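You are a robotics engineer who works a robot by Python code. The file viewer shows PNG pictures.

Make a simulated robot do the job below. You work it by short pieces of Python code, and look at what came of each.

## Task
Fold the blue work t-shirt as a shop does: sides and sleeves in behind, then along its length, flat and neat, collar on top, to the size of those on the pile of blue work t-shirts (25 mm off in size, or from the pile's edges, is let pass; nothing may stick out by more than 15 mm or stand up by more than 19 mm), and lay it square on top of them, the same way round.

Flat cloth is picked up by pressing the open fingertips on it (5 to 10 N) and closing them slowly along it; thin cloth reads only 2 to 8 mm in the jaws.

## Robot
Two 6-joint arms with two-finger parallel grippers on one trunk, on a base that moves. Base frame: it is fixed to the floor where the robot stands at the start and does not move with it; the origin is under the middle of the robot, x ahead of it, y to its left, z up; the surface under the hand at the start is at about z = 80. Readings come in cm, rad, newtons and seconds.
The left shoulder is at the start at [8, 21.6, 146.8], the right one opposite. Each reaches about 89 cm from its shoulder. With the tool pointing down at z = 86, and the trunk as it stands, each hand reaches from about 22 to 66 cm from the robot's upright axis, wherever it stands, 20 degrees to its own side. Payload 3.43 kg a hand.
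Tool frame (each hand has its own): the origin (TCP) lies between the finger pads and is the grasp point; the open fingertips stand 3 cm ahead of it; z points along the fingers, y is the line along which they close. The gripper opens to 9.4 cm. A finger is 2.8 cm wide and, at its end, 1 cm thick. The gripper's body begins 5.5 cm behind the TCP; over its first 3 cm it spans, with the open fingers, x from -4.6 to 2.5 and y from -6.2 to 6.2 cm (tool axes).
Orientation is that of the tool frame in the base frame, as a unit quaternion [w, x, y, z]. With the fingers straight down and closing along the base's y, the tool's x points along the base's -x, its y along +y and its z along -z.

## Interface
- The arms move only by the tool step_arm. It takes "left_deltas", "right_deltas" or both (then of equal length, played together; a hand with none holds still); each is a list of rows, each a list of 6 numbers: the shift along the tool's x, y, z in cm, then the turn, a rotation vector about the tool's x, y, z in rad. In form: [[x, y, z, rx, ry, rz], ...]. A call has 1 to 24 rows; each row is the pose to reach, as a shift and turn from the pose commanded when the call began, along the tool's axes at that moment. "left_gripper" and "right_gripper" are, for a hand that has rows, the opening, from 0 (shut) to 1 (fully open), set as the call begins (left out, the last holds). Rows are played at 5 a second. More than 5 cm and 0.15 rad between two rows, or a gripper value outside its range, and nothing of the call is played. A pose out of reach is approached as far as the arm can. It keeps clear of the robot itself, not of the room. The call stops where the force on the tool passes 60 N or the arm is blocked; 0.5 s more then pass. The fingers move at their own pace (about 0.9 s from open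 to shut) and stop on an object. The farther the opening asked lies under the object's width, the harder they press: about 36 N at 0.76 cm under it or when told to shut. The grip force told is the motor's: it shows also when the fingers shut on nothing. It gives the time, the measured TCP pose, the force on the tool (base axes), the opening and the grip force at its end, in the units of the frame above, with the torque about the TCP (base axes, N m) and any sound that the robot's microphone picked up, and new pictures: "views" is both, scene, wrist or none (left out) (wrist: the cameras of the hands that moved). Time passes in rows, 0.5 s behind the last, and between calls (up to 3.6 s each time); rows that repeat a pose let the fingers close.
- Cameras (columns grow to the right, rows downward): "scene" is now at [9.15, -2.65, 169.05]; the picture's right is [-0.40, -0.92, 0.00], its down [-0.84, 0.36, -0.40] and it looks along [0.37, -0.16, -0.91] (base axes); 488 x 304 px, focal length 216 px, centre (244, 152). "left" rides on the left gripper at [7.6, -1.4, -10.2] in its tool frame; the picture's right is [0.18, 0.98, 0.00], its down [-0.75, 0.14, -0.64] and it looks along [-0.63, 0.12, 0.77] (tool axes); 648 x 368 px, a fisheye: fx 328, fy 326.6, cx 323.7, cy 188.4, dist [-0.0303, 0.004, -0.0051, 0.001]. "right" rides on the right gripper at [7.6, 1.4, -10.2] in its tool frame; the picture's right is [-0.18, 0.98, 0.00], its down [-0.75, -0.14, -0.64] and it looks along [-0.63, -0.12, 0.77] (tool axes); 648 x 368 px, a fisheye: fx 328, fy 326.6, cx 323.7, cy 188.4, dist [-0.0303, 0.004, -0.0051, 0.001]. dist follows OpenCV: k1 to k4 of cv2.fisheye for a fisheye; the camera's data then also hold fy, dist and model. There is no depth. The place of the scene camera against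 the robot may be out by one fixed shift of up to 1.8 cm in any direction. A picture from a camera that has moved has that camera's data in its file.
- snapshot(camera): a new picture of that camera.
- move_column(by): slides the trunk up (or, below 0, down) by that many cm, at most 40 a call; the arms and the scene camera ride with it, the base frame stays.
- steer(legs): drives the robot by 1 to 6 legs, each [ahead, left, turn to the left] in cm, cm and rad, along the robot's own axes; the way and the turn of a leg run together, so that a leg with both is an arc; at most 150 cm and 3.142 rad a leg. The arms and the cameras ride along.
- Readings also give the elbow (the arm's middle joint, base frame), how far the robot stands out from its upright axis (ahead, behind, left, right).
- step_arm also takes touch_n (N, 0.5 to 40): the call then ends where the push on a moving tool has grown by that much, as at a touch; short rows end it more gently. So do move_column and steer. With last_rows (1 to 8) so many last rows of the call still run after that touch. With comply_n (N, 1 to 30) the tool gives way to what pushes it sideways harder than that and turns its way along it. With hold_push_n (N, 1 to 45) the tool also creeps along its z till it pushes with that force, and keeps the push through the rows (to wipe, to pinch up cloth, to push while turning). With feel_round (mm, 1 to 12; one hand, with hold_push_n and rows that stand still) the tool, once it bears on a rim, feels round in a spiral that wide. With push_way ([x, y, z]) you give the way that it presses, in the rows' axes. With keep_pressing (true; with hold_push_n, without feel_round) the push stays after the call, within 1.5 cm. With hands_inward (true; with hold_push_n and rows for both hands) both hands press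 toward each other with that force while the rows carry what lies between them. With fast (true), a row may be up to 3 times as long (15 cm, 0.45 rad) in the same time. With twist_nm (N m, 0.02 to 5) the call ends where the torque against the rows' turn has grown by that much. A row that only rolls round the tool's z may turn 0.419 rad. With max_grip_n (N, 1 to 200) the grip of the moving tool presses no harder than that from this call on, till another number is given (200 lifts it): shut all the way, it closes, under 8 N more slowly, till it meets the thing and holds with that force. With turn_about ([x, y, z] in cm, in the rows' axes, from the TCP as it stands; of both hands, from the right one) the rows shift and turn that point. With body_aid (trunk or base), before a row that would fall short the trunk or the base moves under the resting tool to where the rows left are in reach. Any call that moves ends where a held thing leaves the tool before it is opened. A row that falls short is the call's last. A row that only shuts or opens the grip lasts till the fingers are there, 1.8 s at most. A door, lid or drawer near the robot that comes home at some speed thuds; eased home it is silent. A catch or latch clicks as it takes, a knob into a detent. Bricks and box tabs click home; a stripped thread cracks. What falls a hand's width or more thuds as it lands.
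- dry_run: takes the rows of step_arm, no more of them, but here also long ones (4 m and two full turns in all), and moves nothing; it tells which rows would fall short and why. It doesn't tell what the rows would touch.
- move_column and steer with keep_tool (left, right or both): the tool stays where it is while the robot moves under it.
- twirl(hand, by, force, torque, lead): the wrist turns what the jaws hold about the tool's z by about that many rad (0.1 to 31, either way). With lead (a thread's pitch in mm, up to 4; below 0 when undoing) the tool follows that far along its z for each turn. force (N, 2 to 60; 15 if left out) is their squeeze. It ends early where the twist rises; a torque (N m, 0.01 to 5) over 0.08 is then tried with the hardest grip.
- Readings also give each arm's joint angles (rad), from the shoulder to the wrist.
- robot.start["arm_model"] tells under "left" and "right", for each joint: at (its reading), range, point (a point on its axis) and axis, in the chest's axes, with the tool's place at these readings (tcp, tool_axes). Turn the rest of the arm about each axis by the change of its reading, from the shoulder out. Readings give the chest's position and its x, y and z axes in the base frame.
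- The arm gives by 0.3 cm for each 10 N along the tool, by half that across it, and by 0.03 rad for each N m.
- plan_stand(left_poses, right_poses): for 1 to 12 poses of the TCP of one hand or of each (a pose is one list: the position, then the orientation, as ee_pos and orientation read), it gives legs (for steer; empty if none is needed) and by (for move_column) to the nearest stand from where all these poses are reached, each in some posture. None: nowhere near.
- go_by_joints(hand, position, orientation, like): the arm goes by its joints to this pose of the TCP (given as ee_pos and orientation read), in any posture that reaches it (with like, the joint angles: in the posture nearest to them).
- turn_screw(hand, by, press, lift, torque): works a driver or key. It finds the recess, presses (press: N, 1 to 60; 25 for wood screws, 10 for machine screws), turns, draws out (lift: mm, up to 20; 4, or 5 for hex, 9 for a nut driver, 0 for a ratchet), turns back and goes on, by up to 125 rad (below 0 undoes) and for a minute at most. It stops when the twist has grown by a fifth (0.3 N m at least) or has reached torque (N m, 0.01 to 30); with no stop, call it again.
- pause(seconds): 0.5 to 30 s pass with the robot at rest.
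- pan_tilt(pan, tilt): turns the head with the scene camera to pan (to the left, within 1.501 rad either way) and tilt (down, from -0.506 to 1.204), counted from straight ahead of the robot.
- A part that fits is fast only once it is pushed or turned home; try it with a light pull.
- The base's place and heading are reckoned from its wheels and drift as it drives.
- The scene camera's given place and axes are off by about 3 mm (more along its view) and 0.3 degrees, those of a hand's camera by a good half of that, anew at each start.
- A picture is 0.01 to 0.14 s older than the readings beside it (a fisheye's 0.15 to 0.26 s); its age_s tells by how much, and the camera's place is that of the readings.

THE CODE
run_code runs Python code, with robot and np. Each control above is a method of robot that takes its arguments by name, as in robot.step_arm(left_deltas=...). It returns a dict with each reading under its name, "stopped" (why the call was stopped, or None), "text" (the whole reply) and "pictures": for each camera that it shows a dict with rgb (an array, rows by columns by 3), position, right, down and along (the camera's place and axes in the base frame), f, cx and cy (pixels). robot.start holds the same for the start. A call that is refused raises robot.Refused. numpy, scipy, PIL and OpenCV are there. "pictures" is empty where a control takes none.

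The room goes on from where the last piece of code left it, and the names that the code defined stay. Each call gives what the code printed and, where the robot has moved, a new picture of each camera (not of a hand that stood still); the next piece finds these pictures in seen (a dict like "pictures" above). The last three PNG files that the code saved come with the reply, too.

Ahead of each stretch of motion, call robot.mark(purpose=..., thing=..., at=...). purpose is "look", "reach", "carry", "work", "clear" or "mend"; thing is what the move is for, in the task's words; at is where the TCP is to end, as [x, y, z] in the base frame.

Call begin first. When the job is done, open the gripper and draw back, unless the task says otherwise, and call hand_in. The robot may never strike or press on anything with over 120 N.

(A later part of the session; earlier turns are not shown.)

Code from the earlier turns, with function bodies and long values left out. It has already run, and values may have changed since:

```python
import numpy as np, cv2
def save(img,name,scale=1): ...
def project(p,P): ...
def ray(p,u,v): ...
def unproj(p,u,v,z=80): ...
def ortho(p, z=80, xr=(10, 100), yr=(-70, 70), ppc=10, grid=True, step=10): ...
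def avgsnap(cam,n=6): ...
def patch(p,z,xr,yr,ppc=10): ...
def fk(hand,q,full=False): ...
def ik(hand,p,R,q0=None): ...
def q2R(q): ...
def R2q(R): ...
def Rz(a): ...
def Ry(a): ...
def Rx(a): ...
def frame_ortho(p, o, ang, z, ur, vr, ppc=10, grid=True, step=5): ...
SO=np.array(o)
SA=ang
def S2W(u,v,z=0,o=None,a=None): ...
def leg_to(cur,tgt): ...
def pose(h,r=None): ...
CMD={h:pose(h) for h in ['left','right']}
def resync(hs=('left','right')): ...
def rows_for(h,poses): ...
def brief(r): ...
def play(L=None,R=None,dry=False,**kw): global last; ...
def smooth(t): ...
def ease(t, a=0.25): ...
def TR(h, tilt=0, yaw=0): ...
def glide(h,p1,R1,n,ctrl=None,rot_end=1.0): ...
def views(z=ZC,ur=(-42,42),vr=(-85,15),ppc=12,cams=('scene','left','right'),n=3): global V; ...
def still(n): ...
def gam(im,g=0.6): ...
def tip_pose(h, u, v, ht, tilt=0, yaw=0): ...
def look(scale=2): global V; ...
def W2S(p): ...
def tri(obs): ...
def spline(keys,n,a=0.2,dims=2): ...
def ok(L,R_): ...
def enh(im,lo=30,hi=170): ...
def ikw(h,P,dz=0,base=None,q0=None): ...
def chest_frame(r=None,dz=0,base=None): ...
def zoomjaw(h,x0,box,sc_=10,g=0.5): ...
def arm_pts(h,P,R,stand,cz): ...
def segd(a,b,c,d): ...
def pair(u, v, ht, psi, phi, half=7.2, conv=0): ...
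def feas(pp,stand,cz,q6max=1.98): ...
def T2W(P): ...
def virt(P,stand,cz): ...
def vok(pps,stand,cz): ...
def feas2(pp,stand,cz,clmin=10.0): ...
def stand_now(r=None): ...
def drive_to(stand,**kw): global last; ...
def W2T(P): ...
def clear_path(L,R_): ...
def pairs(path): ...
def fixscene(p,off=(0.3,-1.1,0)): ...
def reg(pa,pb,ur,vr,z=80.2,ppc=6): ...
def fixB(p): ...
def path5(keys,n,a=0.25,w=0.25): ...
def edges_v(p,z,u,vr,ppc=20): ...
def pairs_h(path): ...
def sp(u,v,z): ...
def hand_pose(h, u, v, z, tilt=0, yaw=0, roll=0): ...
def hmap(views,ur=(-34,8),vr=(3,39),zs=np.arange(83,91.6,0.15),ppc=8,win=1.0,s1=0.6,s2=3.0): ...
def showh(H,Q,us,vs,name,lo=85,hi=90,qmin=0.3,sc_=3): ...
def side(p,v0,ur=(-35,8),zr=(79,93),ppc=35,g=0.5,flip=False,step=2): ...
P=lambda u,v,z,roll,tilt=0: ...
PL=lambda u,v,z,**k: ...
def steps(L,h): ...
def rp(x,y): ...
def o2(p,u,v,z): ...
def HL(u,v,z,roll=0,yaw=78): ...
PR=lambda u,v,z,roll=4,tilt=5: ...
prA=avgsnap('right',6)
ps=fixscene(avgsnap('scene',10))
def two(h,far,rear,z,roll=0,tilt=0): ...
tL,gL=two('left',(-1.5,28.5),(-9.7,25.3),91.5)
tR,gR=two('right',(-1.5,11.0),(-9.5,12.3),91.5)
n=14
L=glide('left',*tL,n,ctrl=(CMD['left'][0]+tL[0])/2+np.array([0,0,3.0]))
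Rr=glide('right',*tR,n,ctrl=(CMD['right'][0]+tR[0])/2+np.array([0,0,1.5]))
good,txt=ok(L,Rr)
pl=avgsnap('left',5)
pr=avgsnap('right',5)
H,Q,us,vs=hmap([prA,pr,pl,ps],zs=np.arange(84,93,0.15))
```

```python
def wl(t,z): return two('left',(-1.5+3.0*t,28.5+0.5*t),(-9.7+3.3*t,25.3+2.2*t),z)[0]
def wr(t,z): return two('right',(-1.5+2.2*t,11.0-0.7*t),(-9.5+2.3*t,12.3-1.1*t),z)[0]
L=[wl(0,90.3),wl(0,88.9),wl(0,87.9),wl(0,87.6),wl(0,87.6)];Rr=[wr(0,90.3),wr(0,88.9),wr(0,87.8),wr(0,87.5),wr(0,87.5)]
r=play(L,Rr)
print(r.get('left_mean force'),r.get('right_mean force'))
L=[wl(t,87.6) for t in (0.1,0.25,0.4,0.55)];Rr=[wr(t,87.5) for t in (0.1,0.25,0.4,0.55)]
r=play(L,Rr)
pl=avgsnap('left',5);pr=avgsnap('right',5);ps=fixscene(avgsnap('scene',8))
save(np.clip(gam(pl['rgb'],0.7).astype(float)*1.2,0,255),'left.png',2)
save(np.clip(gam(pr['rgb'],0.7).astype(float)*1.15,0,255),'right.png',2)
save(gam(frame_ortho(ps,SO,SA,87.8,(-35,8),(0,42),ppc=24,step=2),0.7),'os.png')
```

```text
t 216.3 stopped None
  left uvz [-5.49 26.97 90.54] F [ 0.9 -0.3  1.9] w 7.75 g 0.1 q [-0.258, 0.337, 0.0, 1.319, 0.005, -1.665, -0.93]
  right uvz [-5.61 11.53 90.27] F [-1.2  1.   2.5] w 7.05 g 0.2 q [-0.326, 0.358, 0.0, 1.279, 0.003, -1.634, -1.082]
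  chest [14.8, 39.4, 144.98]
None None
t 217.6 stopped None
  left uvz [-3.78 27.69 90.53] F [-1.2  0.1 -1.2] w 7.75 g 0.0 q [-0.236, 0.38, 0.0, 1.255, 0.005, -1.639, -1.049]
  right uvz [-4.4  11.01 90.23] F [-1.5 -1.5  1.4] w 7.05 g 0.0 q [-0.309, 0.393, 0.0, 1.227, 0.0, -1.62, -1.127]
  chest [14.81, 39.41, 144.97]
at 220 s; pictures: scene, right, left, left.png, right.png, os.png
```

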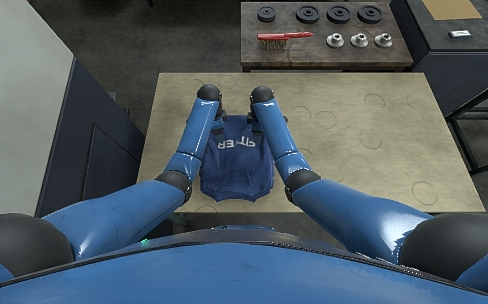

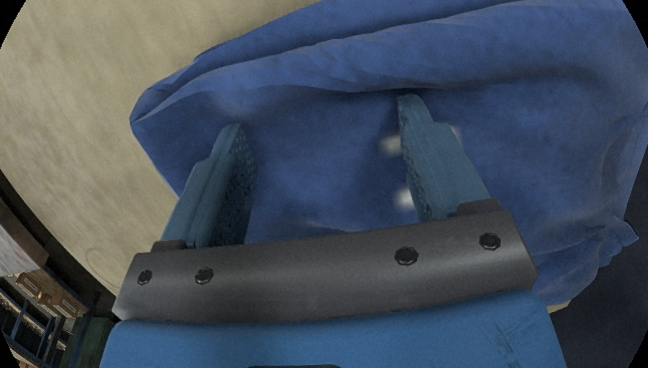

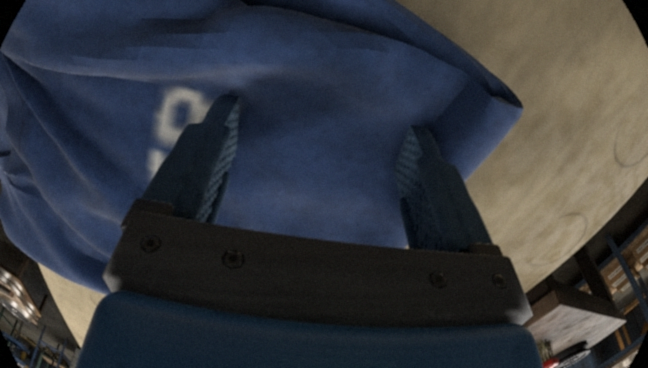

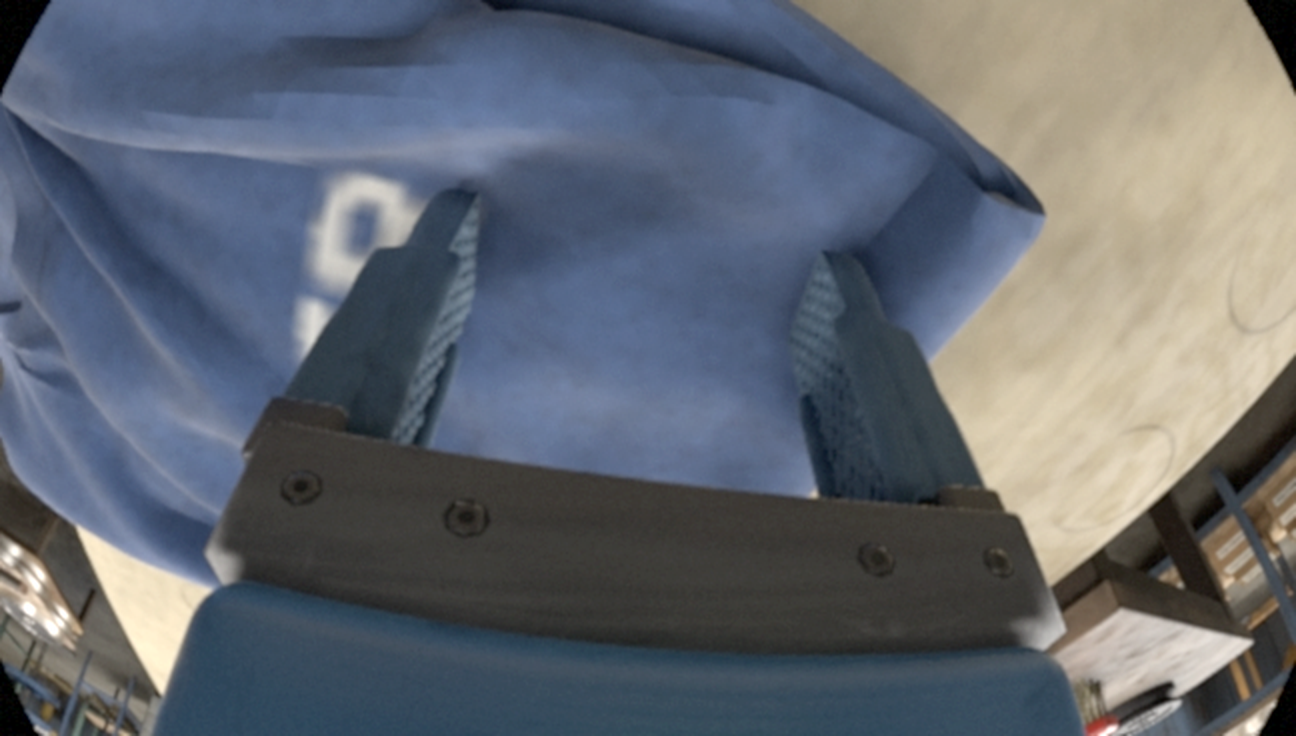

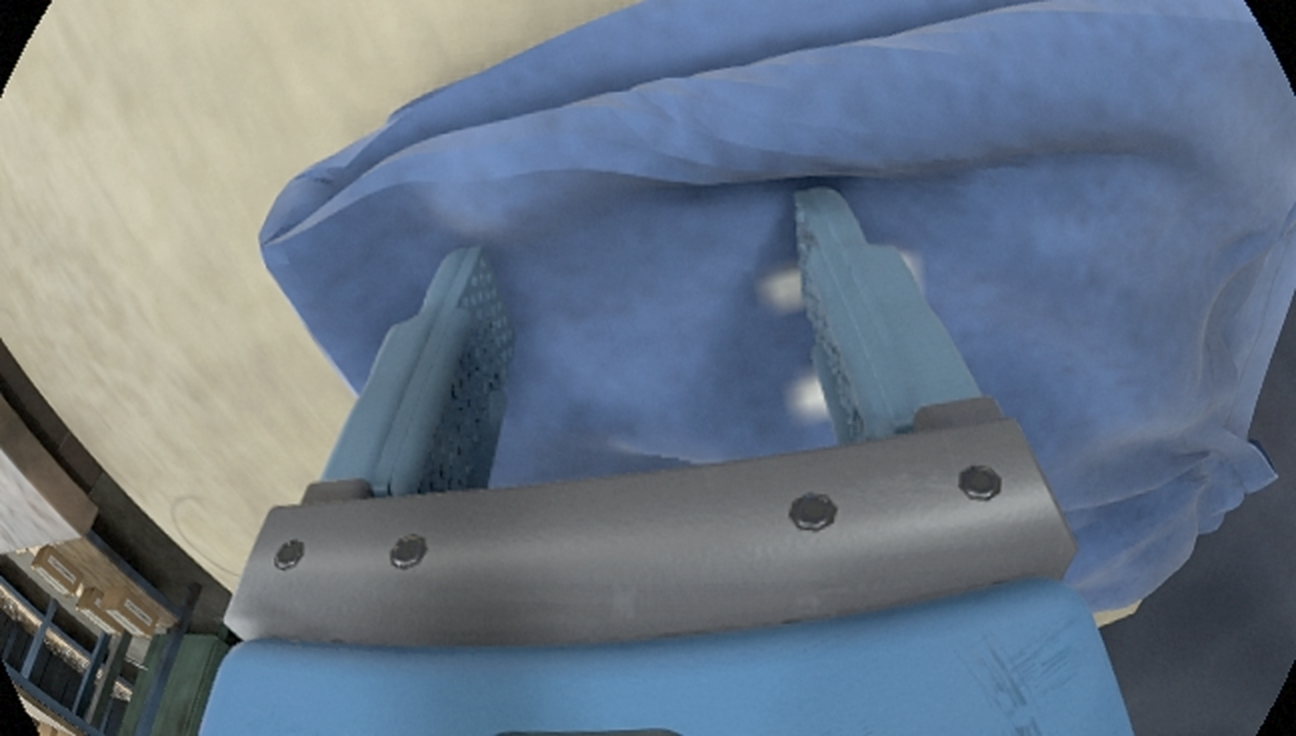

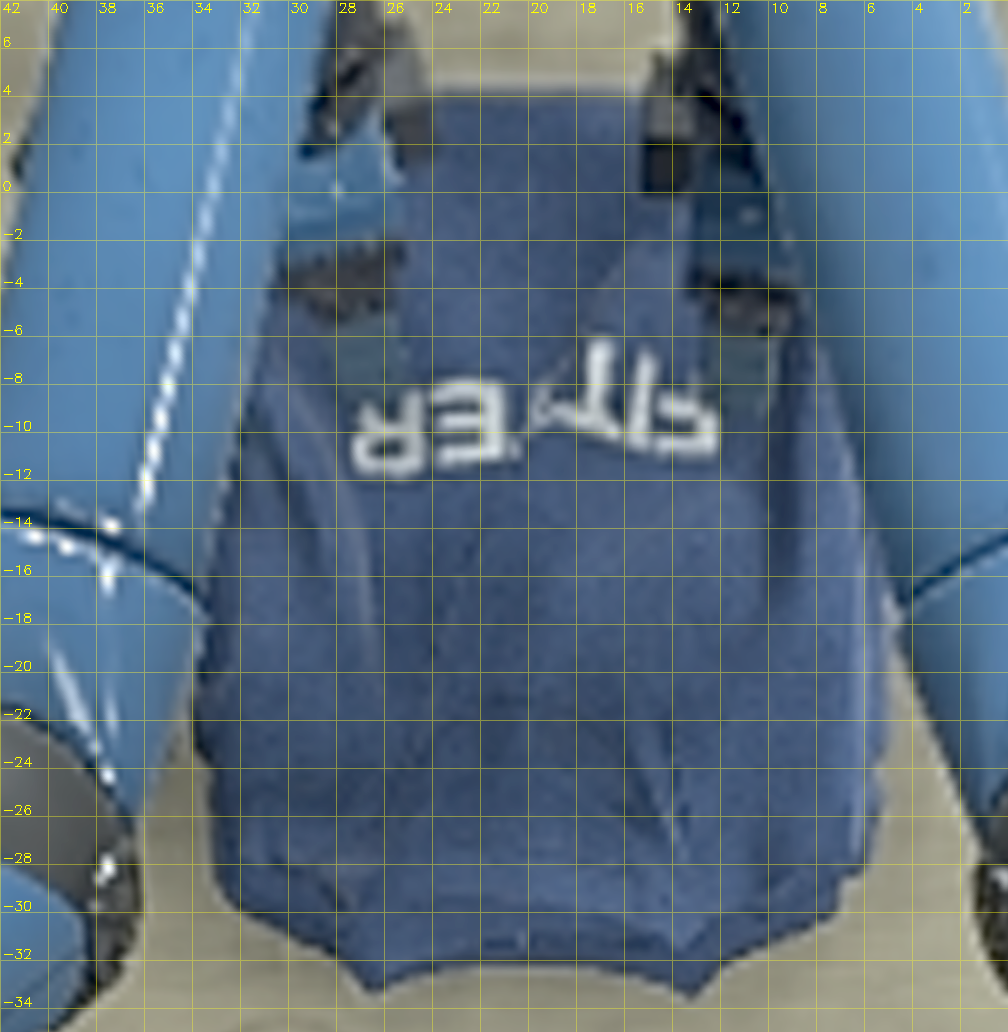

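```python
def wl2(t,z): return two('left',(-1.5+2.9*t,28.5+0.7*t),(-9.7+3.1*t,25.3+2.5*t),z)[0]
def wr2(t,z): return two('right',(-1.5+2.2*t,11.0-0.9*t),(-9.5+2.3*t,12.3-1.5*t),z)[0]
L=[wl2(t,87.6) for t in (0.65,0.8,0.95,1.05,1.1)];Rr=[wr2(t,87.5) for t in (0.65,0.8,0.95,1.05,1.1)]
r=play(L,Rr)
pl=avgsnap('left',5);pr=avgsnap('right',5);ps=fixscene(avgsnap('scene',8))
save(np.clip(gam(pl['rgb'],0.7).astype(float)*1.2,0,255),'left.png',2)
save(np.clip(gam(pr['rgb'],0.7).astype(float)*1.15,0,255),'right.png',2)
save(gam(frame_ortho(ps,SO,SA,87.8,(-35,8),(0,42),ppc=24,step=2),0.7),'os.png')
```

```text
t 224.6 stopped None
  left uvz [-2.26 28.71 90.49] F [-1.5 -0.9  2. ] w 7.75 g 0.1 q [-0.208, 0.424, 0.0, 1.185, 0.007, -1.614, -1.204]
  right uvz [-3.13 10.2  90.26] F [0.  0.5 1. ] w 7.05 g 0.0 q [-0.286, 0.426, 0.0, 1.175, 0.002, -1.604, -1.206]
  chest [14.77, 39.4, 144.98]
at 227 s; pictures: scene, right, left, left.png, right.png, os.png
```

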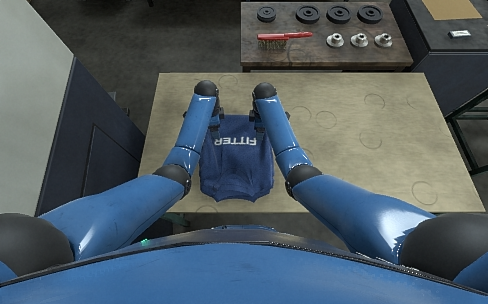

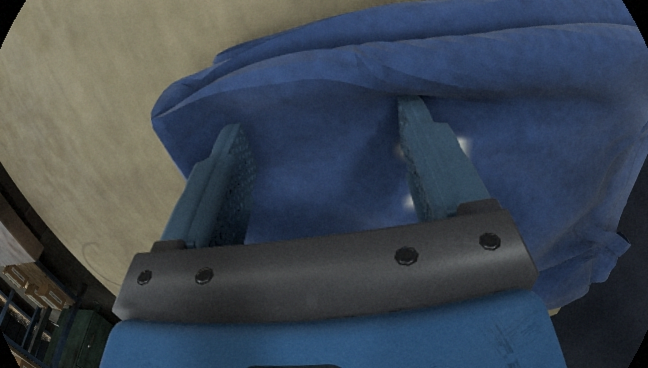

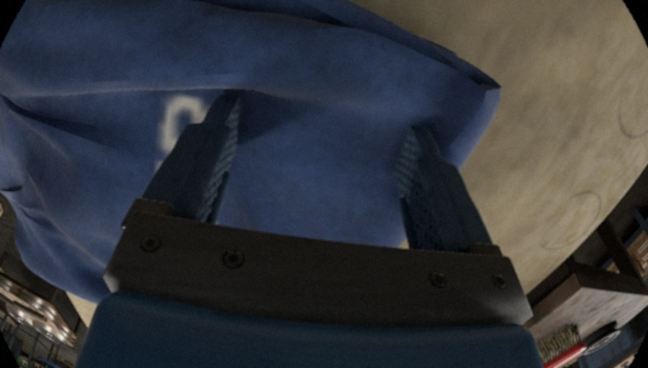

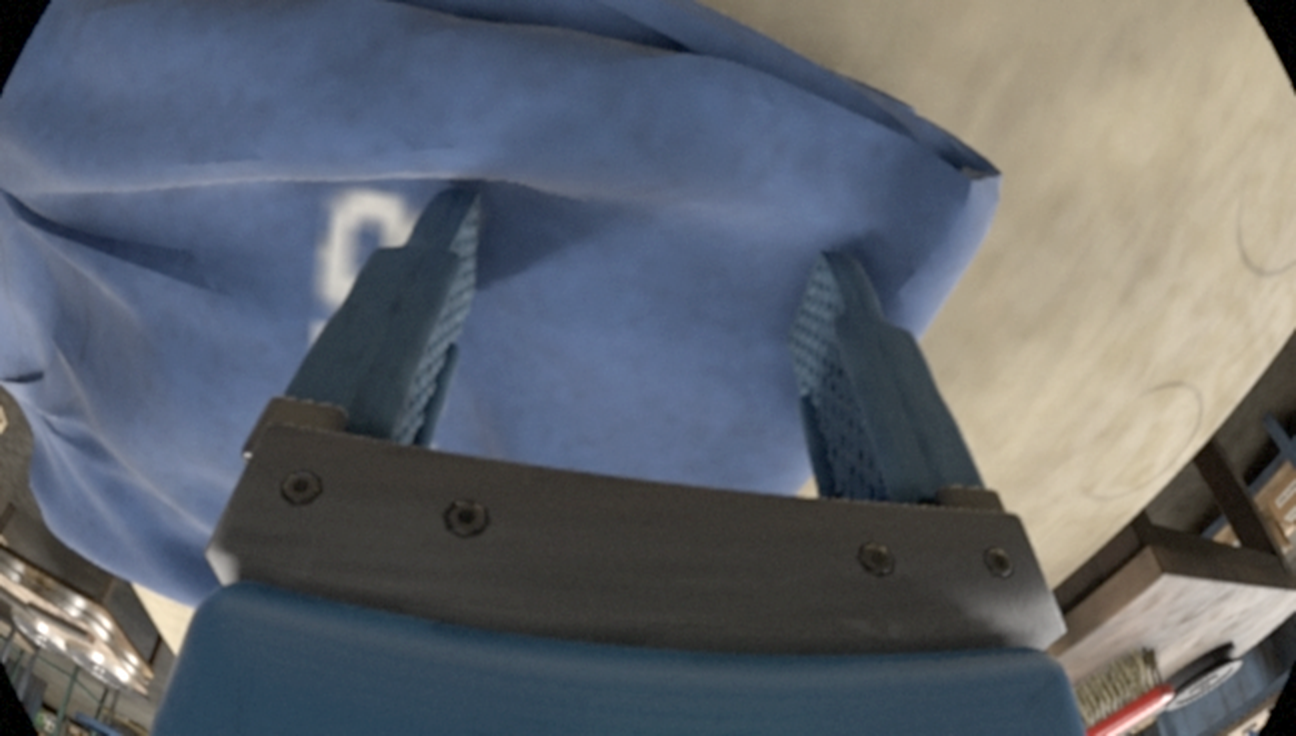

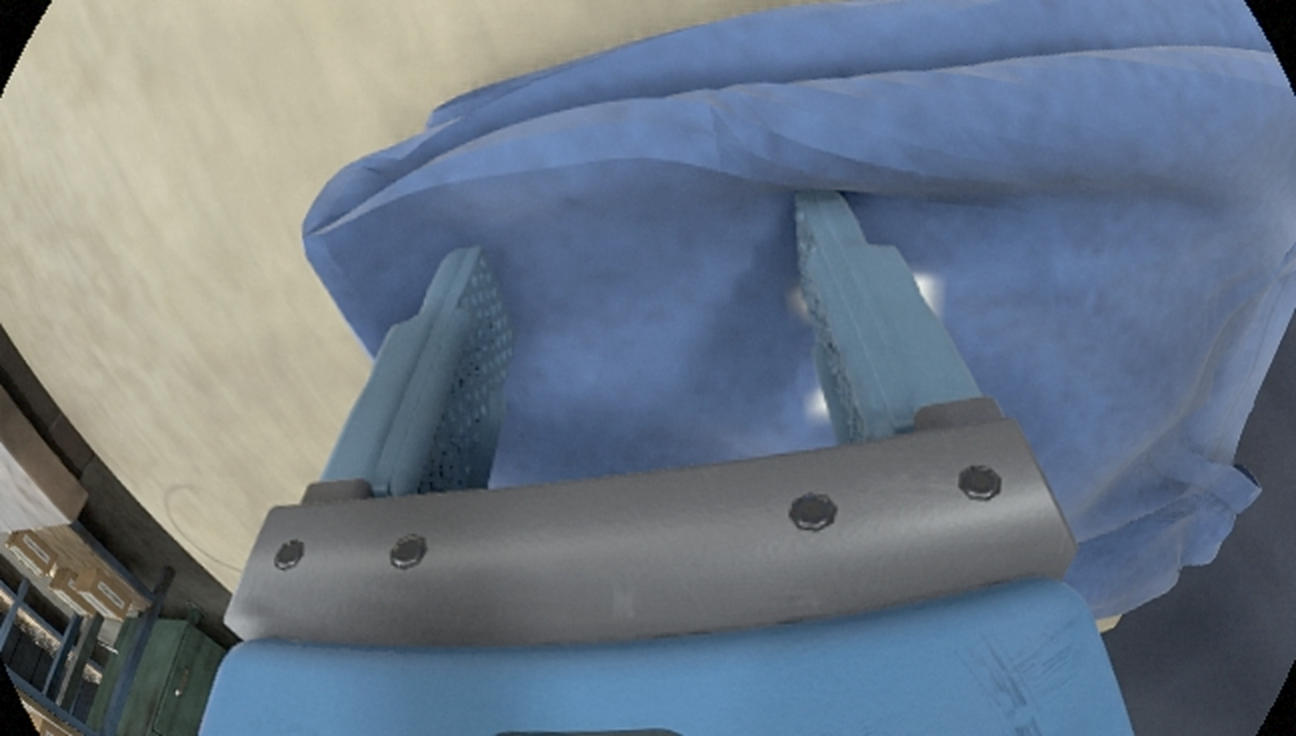

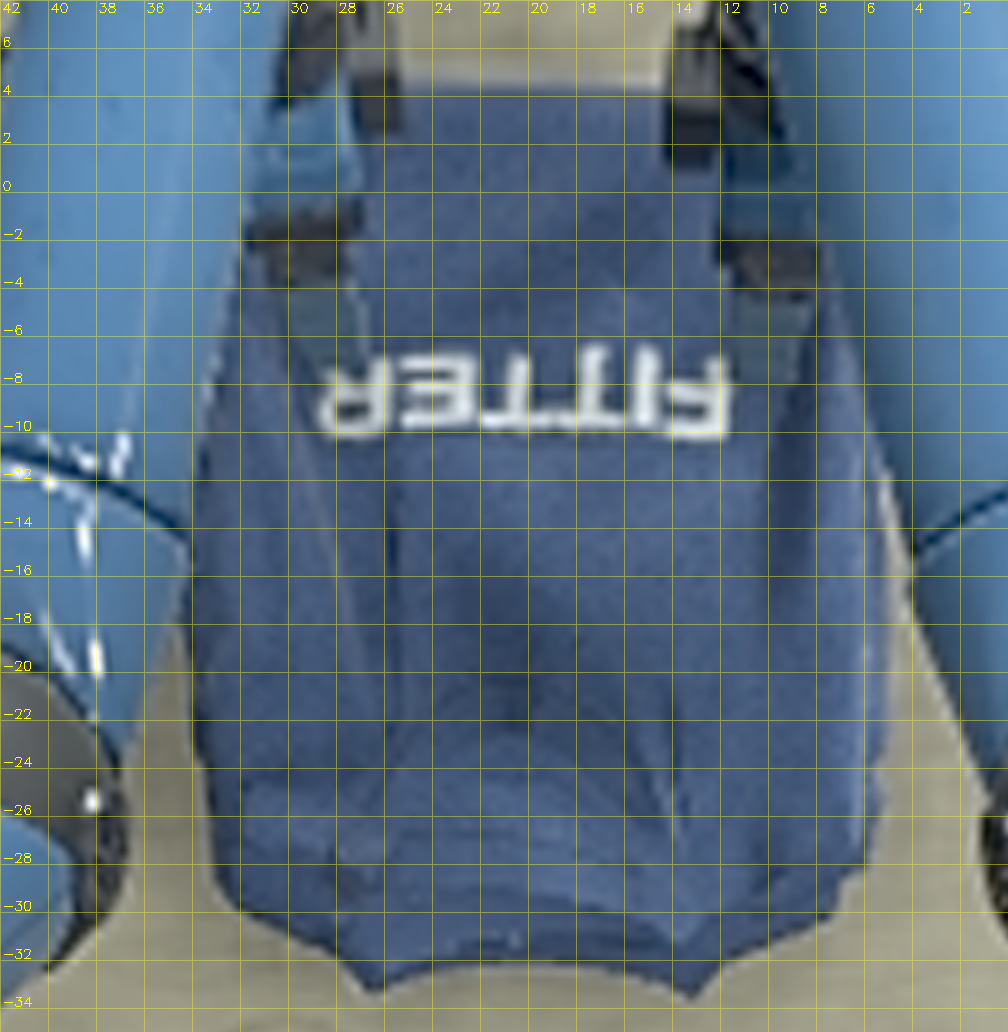

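```python
Lp=lambda f,r_,z:two('left',f,r_,z)[0]
Rp=lambda f,r_,z:two('right',f,r_,z)[0]
L=[Lp((1.6,29.1),(-6.4,27.8),88.6),Lp((0.8,28.8),(-7.2,27.2),89.7),Lp((-1.5,28.4),(-9.4,26.3),90.0),Lp((-3.8,28.3),(-11.6,25.6),89.6),Lp((-4.6,28.4),(-12.4,25.6),88.8),
   Lp((-4.6,29.2),(-12.4,26.7),88.65),Lp((-4.6,30.2),(-12.4,28.0),88.65),Lp((-4.6,31.1),(-12.5,29.3),88.65),Lp((-4.6,31.8),(-12.6,30.4),88.7),Lp((-4.6,32.1),(-12.6,31.0),88.75)]
Rr=[Rp((0.8,10.2),(-7.1,10.8),88.5),Rp((0,10.6),(-7.9,11.2),89.5),Rp((-2,11.0),(-9.9,11.6),89.8),Rp((-4.0,11.2),(-11.9,11.8),89.4),Rp((-4.7,11.1),(-12.6,11.7),88.8),
   Rp((-4.7,10.5),(-12.6,11.0),88.7),Rp((-4.7,9.8),(-12.6,10.2),88.7),Rp((-4.7,9.1),(-12.6,9.4),88.7),Rp((-4.7,8.5),(-12.6,8.7),88.75),Rp((-4.7,8.2),(-12.6,8.4),88.8)]
good,txt=ok(L,Rr);print(txt,steps(L,'left'),steps(Rr,'right'))
if good: r=play(L,Rr)
pl=avgsnap('left',5);pr=avgsnap('right',5);ps=fixscene(avgsnap('scene',8))
save(np.clip(gam(pl['rgb'],0.7).astype(float)*1.2,0,255),'left.png',2)
save(np.clip(gam(pr['rgb'],0.7).astype(float)*1.15,0,255),'right.png',2)
save(gam(frame_ortho(ps,SO,SA,87.8,(-35,8),(0,42),ppc=24,step=2),0.7),'os.png')
```

```text
every row is in reach (np.float64(2.36), np.float64(0.073)) (np.float64(2.06), np.float64(0.013))
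t 233.0 stopped None
  left uvz [-8.53 31.61 91.63] F [ 0.7 -1.2  1.4] w 7.75 g 0.2 q [-0.176, 0.22, 0.0, 1.52, 0.0, -1.749, -1.251]
  right uvz [-8.78  8.18 91.52] F [ 0.4  1.3 -0.8] w 7.05 g 0.1 q [-0.278, 0.239, 0.0, 1.491, 0.003, -1.73, -1.269]
  chest [14.81, 39.41, 144.97]
at 233 s; pictures: scene, right, left, left.png, right.png, os.png
```

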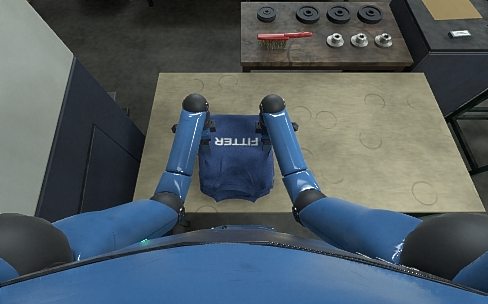

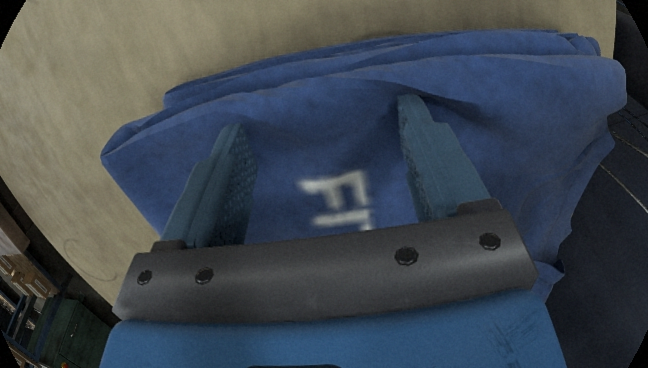

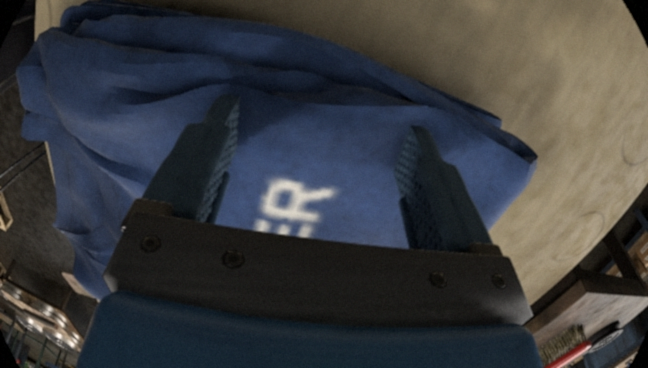

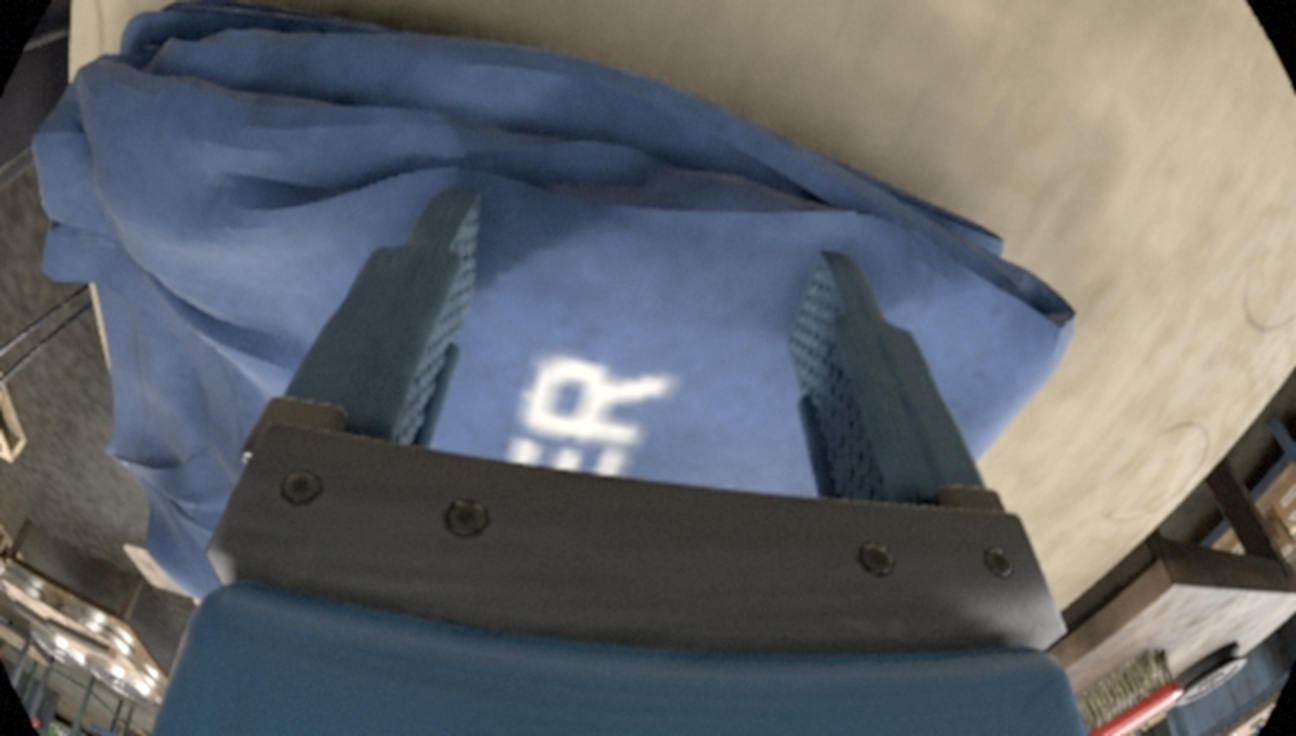

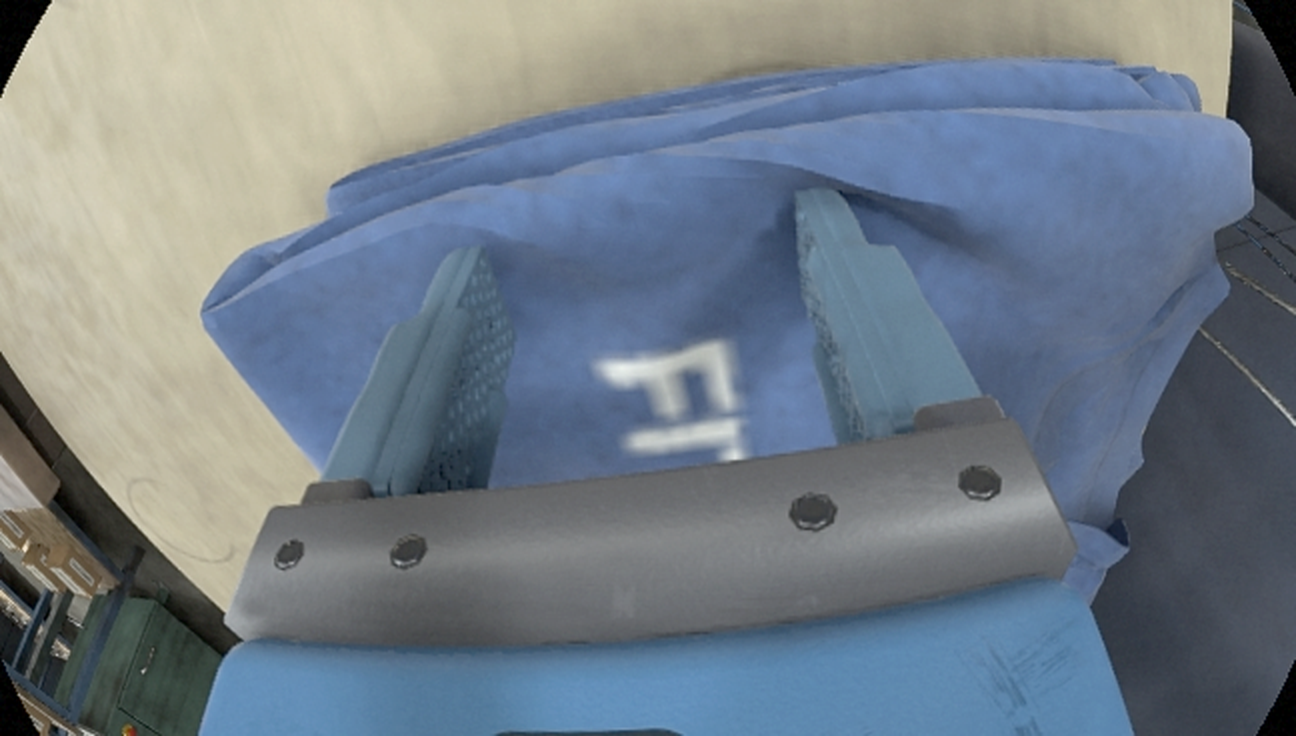

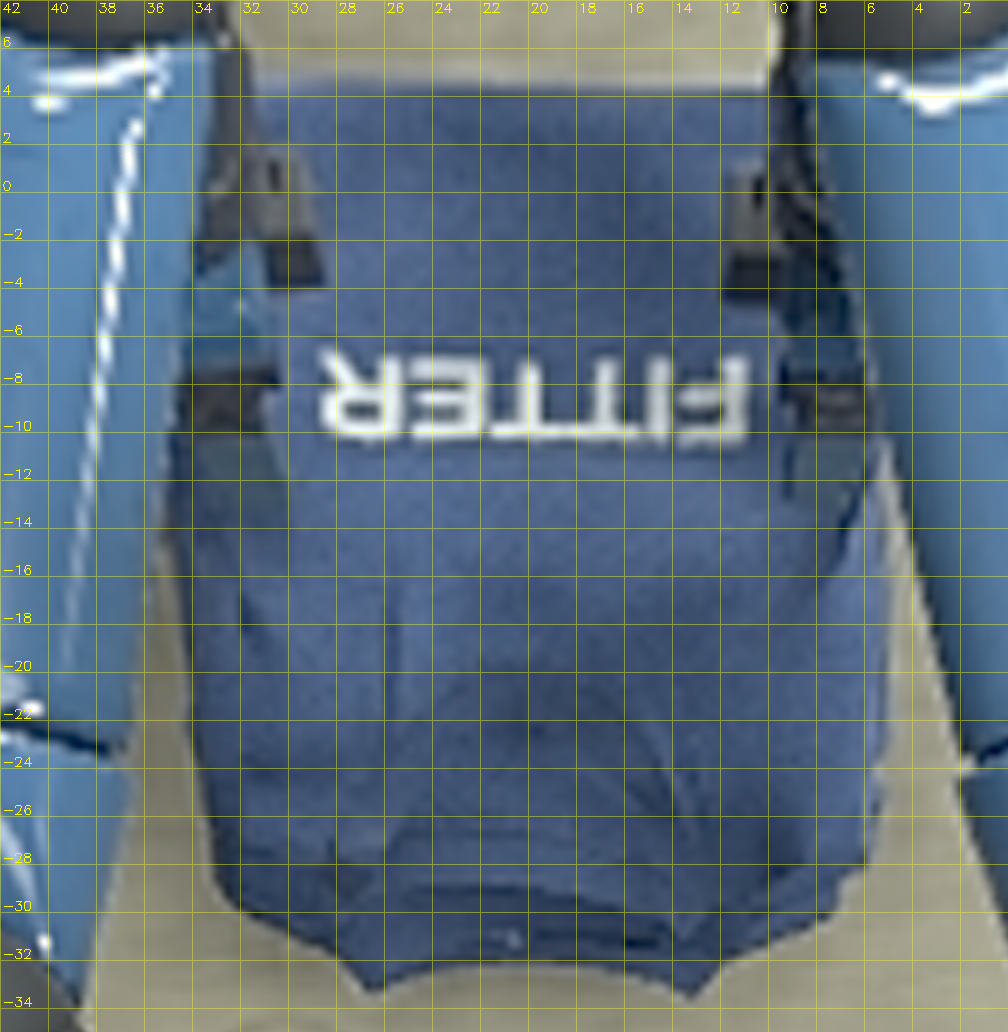

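```python
tR=hand_pose('right',-19,-0.5,87.2,roll=50)
pre=[Rp((-4.7,8.0),(-12.6,8.2),89.8),Rp((-5.2,7.2),(-13.1,7.4),91.0)]
c=CMD['right'];CMD['right']=pre[-1]
Rr=pre+glide('right',*tR,11,ctrl=hand_pose('right',-14,-1,93,roll=25)[0]);CMD['right']=c
tL=hand_pose('left',-21,33,93.5,roll=-8)
pre=[Lp((-4.6,32.2),(-12.6,31.2),89.8),Lp((-5.1,32.3),(-13.1,31.4),91.3)]
c=CMD['left'];CMD['left']=pre[-1]
L=pre+glide('left',*tL,11,ctrl=hand_pose('left',-12,32.5,94.5)[0]);CMD['left']=c
good,txt=ok(L,Rr);print(txt,steps(L,'left'),steps(Rr,'right'))
robot.mark(purpose='look',thing='blue work t-shirt (flatness of the shoulders)',at=[float(x) for x in tR[0]])
if good: r=play(L,Rr,right_gripper=1.0)
pl=avgsnap('left',6);pr=avgsnap('right',6);ps=fixscene(avgsnap('scene',8))
save(np.clip(gam(pl['rgb'],0.7).astype(float)*1.2,0,255),'left.png',2)
save(np.vstack([side(pr,6.3,zr=(83,93)),side(pr,30,zr=(83,93))]),'side.png')
save(gam(frame_ortho(ps,SO,SA,87.8,(-35,8),(0,42),ppc=24,step=2),0.7),'os.png')
```

```text
every row is in reach (np.float64(1.81), np.float64(0.022)) (np.float64(2.12), np.float64(0.106))
t 236.2 stopped None
  left uvz [-20.89  33.43  96.43] F [ 0.8 -2.4  0.5] w 7.75 g 0.1 q [-0.098, -0.117, 0.0, 2.063, 0.147, -1.929, -1.412]
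  right uvz [-19.15  -2.87  88.88] F [ 0.4  0.1 -0.4] w 9.35 g 0.1 q [0.429, 0.009, 0.0, 1.466, 0.806, -1.829, -1.929]
  chest [14.86, 39.38, 144.97]
at 236 s; pictures: scene, right, left, left.png, side.png, os.png
```

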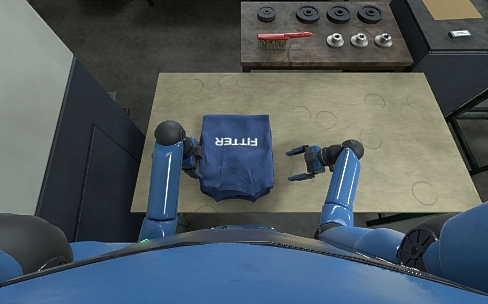

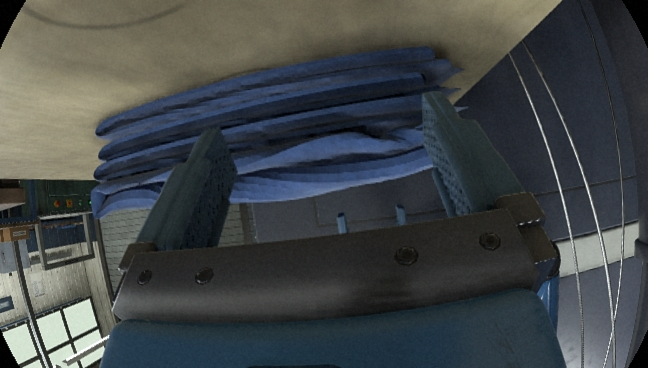

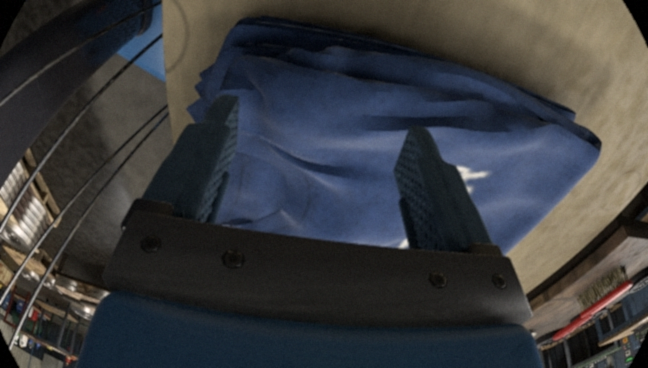

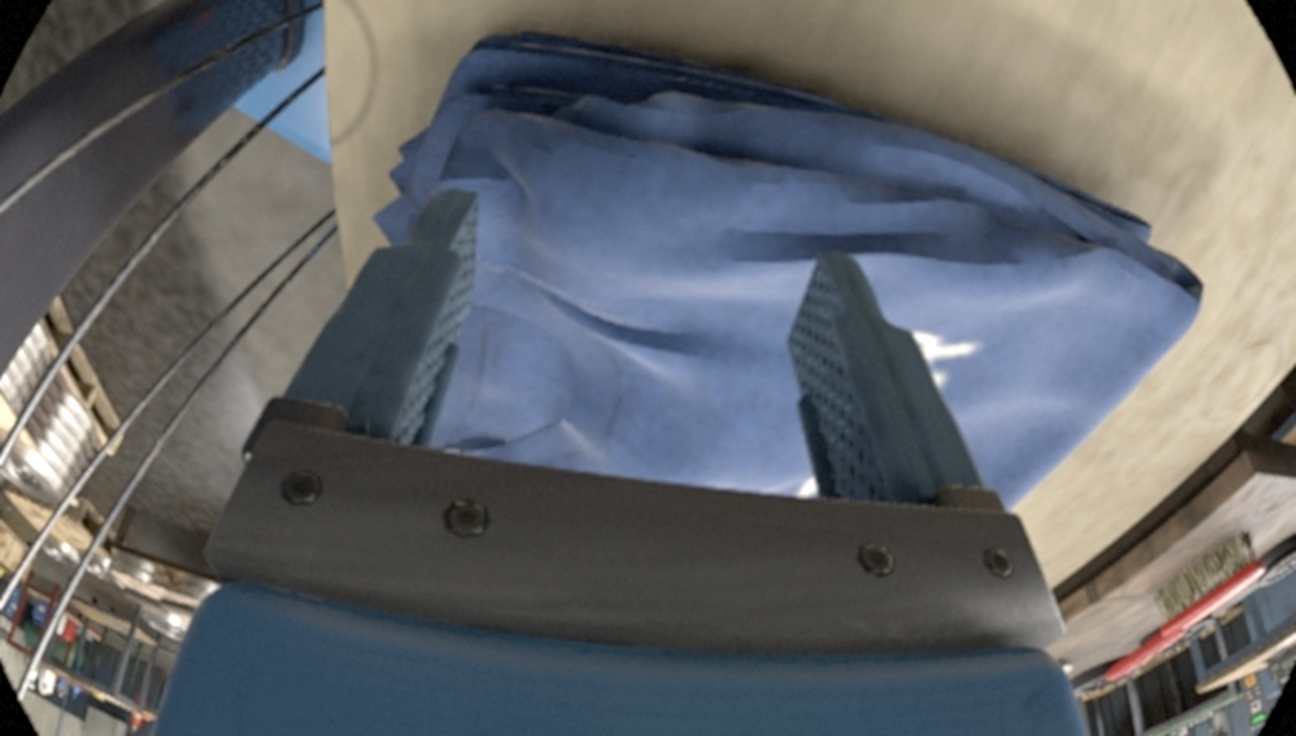

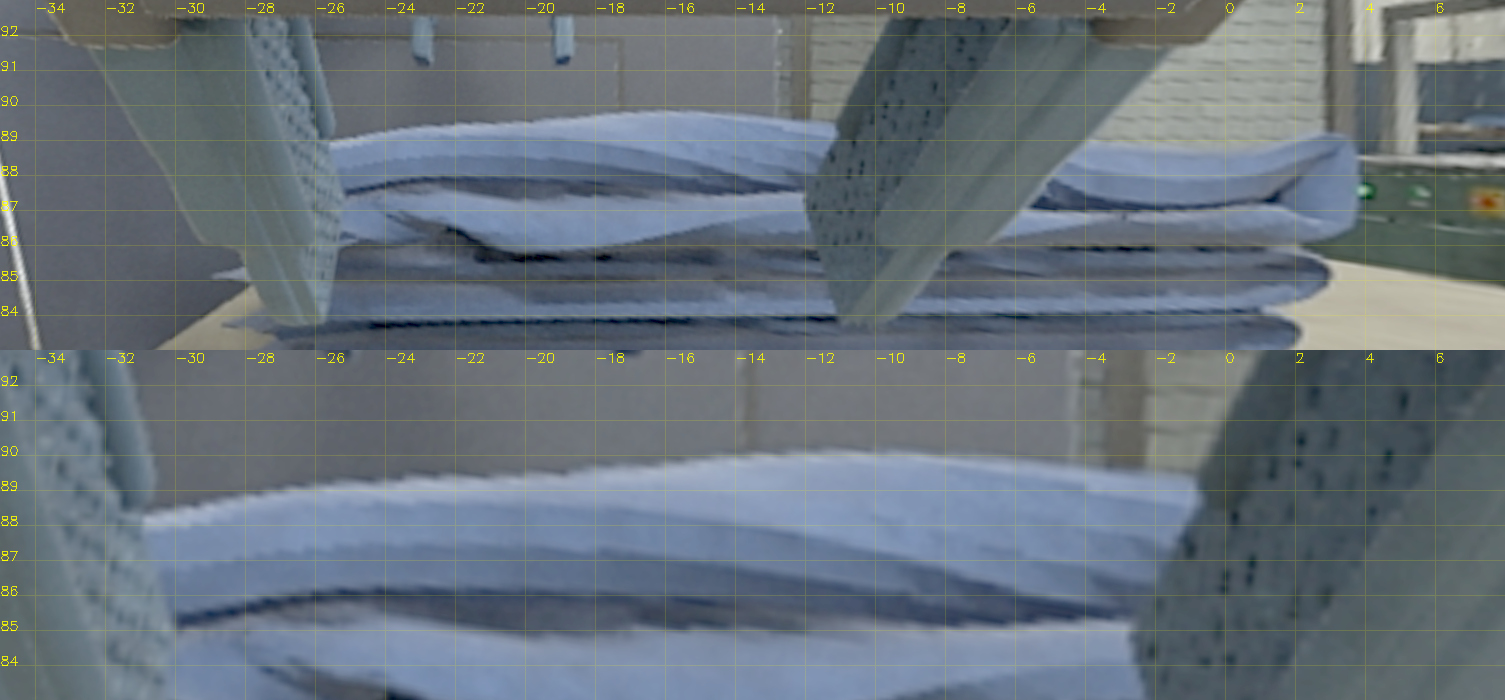

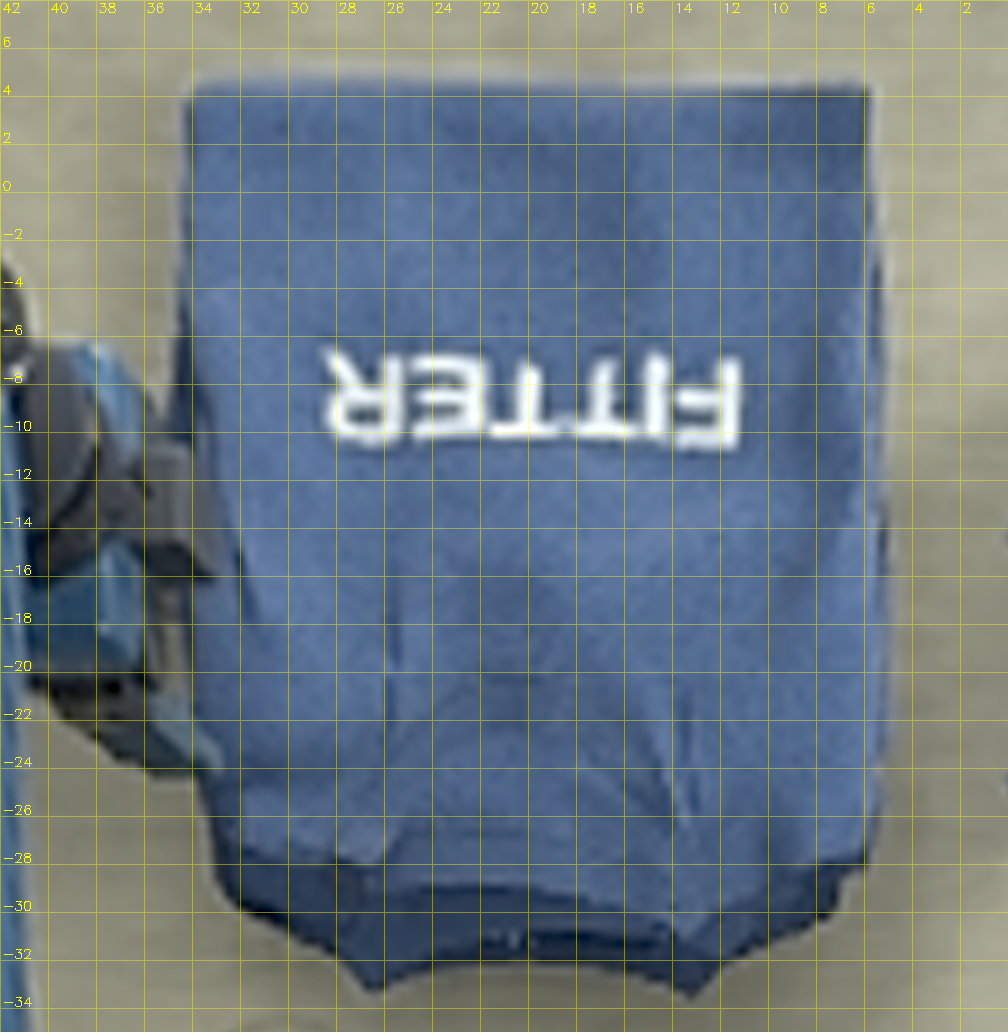

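```python
t=hand_pose('left',-22,21.5,94.5)
L=glide('left',*t,6)
good,txt=ok(L,None);print(txt)
robot.mark(purpose='mend',thing='blue work t-shirt (flatten the right side fold)',at=[float(x) for x in hand_pose('left',-17,8,88)[0]])
if good: r=play(L,None)
plB=avgsnap('left',10)
save(np.clip(gam(plB['rgb'],0.7).astype(float)*1.2,0,255),'left.png',2)
save(np.clip(gam(frame_ortho(plB,SO,SA,87.8,(-35,-8),(12,38),ppc=40,step=2),0.7).astype(float)*1.3,0,255),'ol.png')
H,Q,us,vs=hmap([plB,pl],ur=(-34,6),vr=(14,38),zs=np.arange(84,92,0.1),s1=1.0,s2=4.0)
showh(H,Q,us,vs,'h.png',lo=86,hi=91,qmin=0.4)
```

```text
every row is in reach
t 237.7 stopped None
  left uvz [-21.84  21.41  97.5 ] F [-0.3 -0.7  0.6] w 7.75 g 0.1 q [-0.543, 0.0, 0.0, 1.981, 0.003, -1.983, -1.016]
  right uvz [-19.16  -2.87  88.89] F [ 0.5  0.3 -0.4] w 9.35 g 0.1 q [0.428, 0.009, 0.0, 1.468, 0.805, -1.829, -1.927]
  chest [14.81, 39.36, 144.97]
at 238 s; pictures: scene, left, left.png, ol.png, h.png
```

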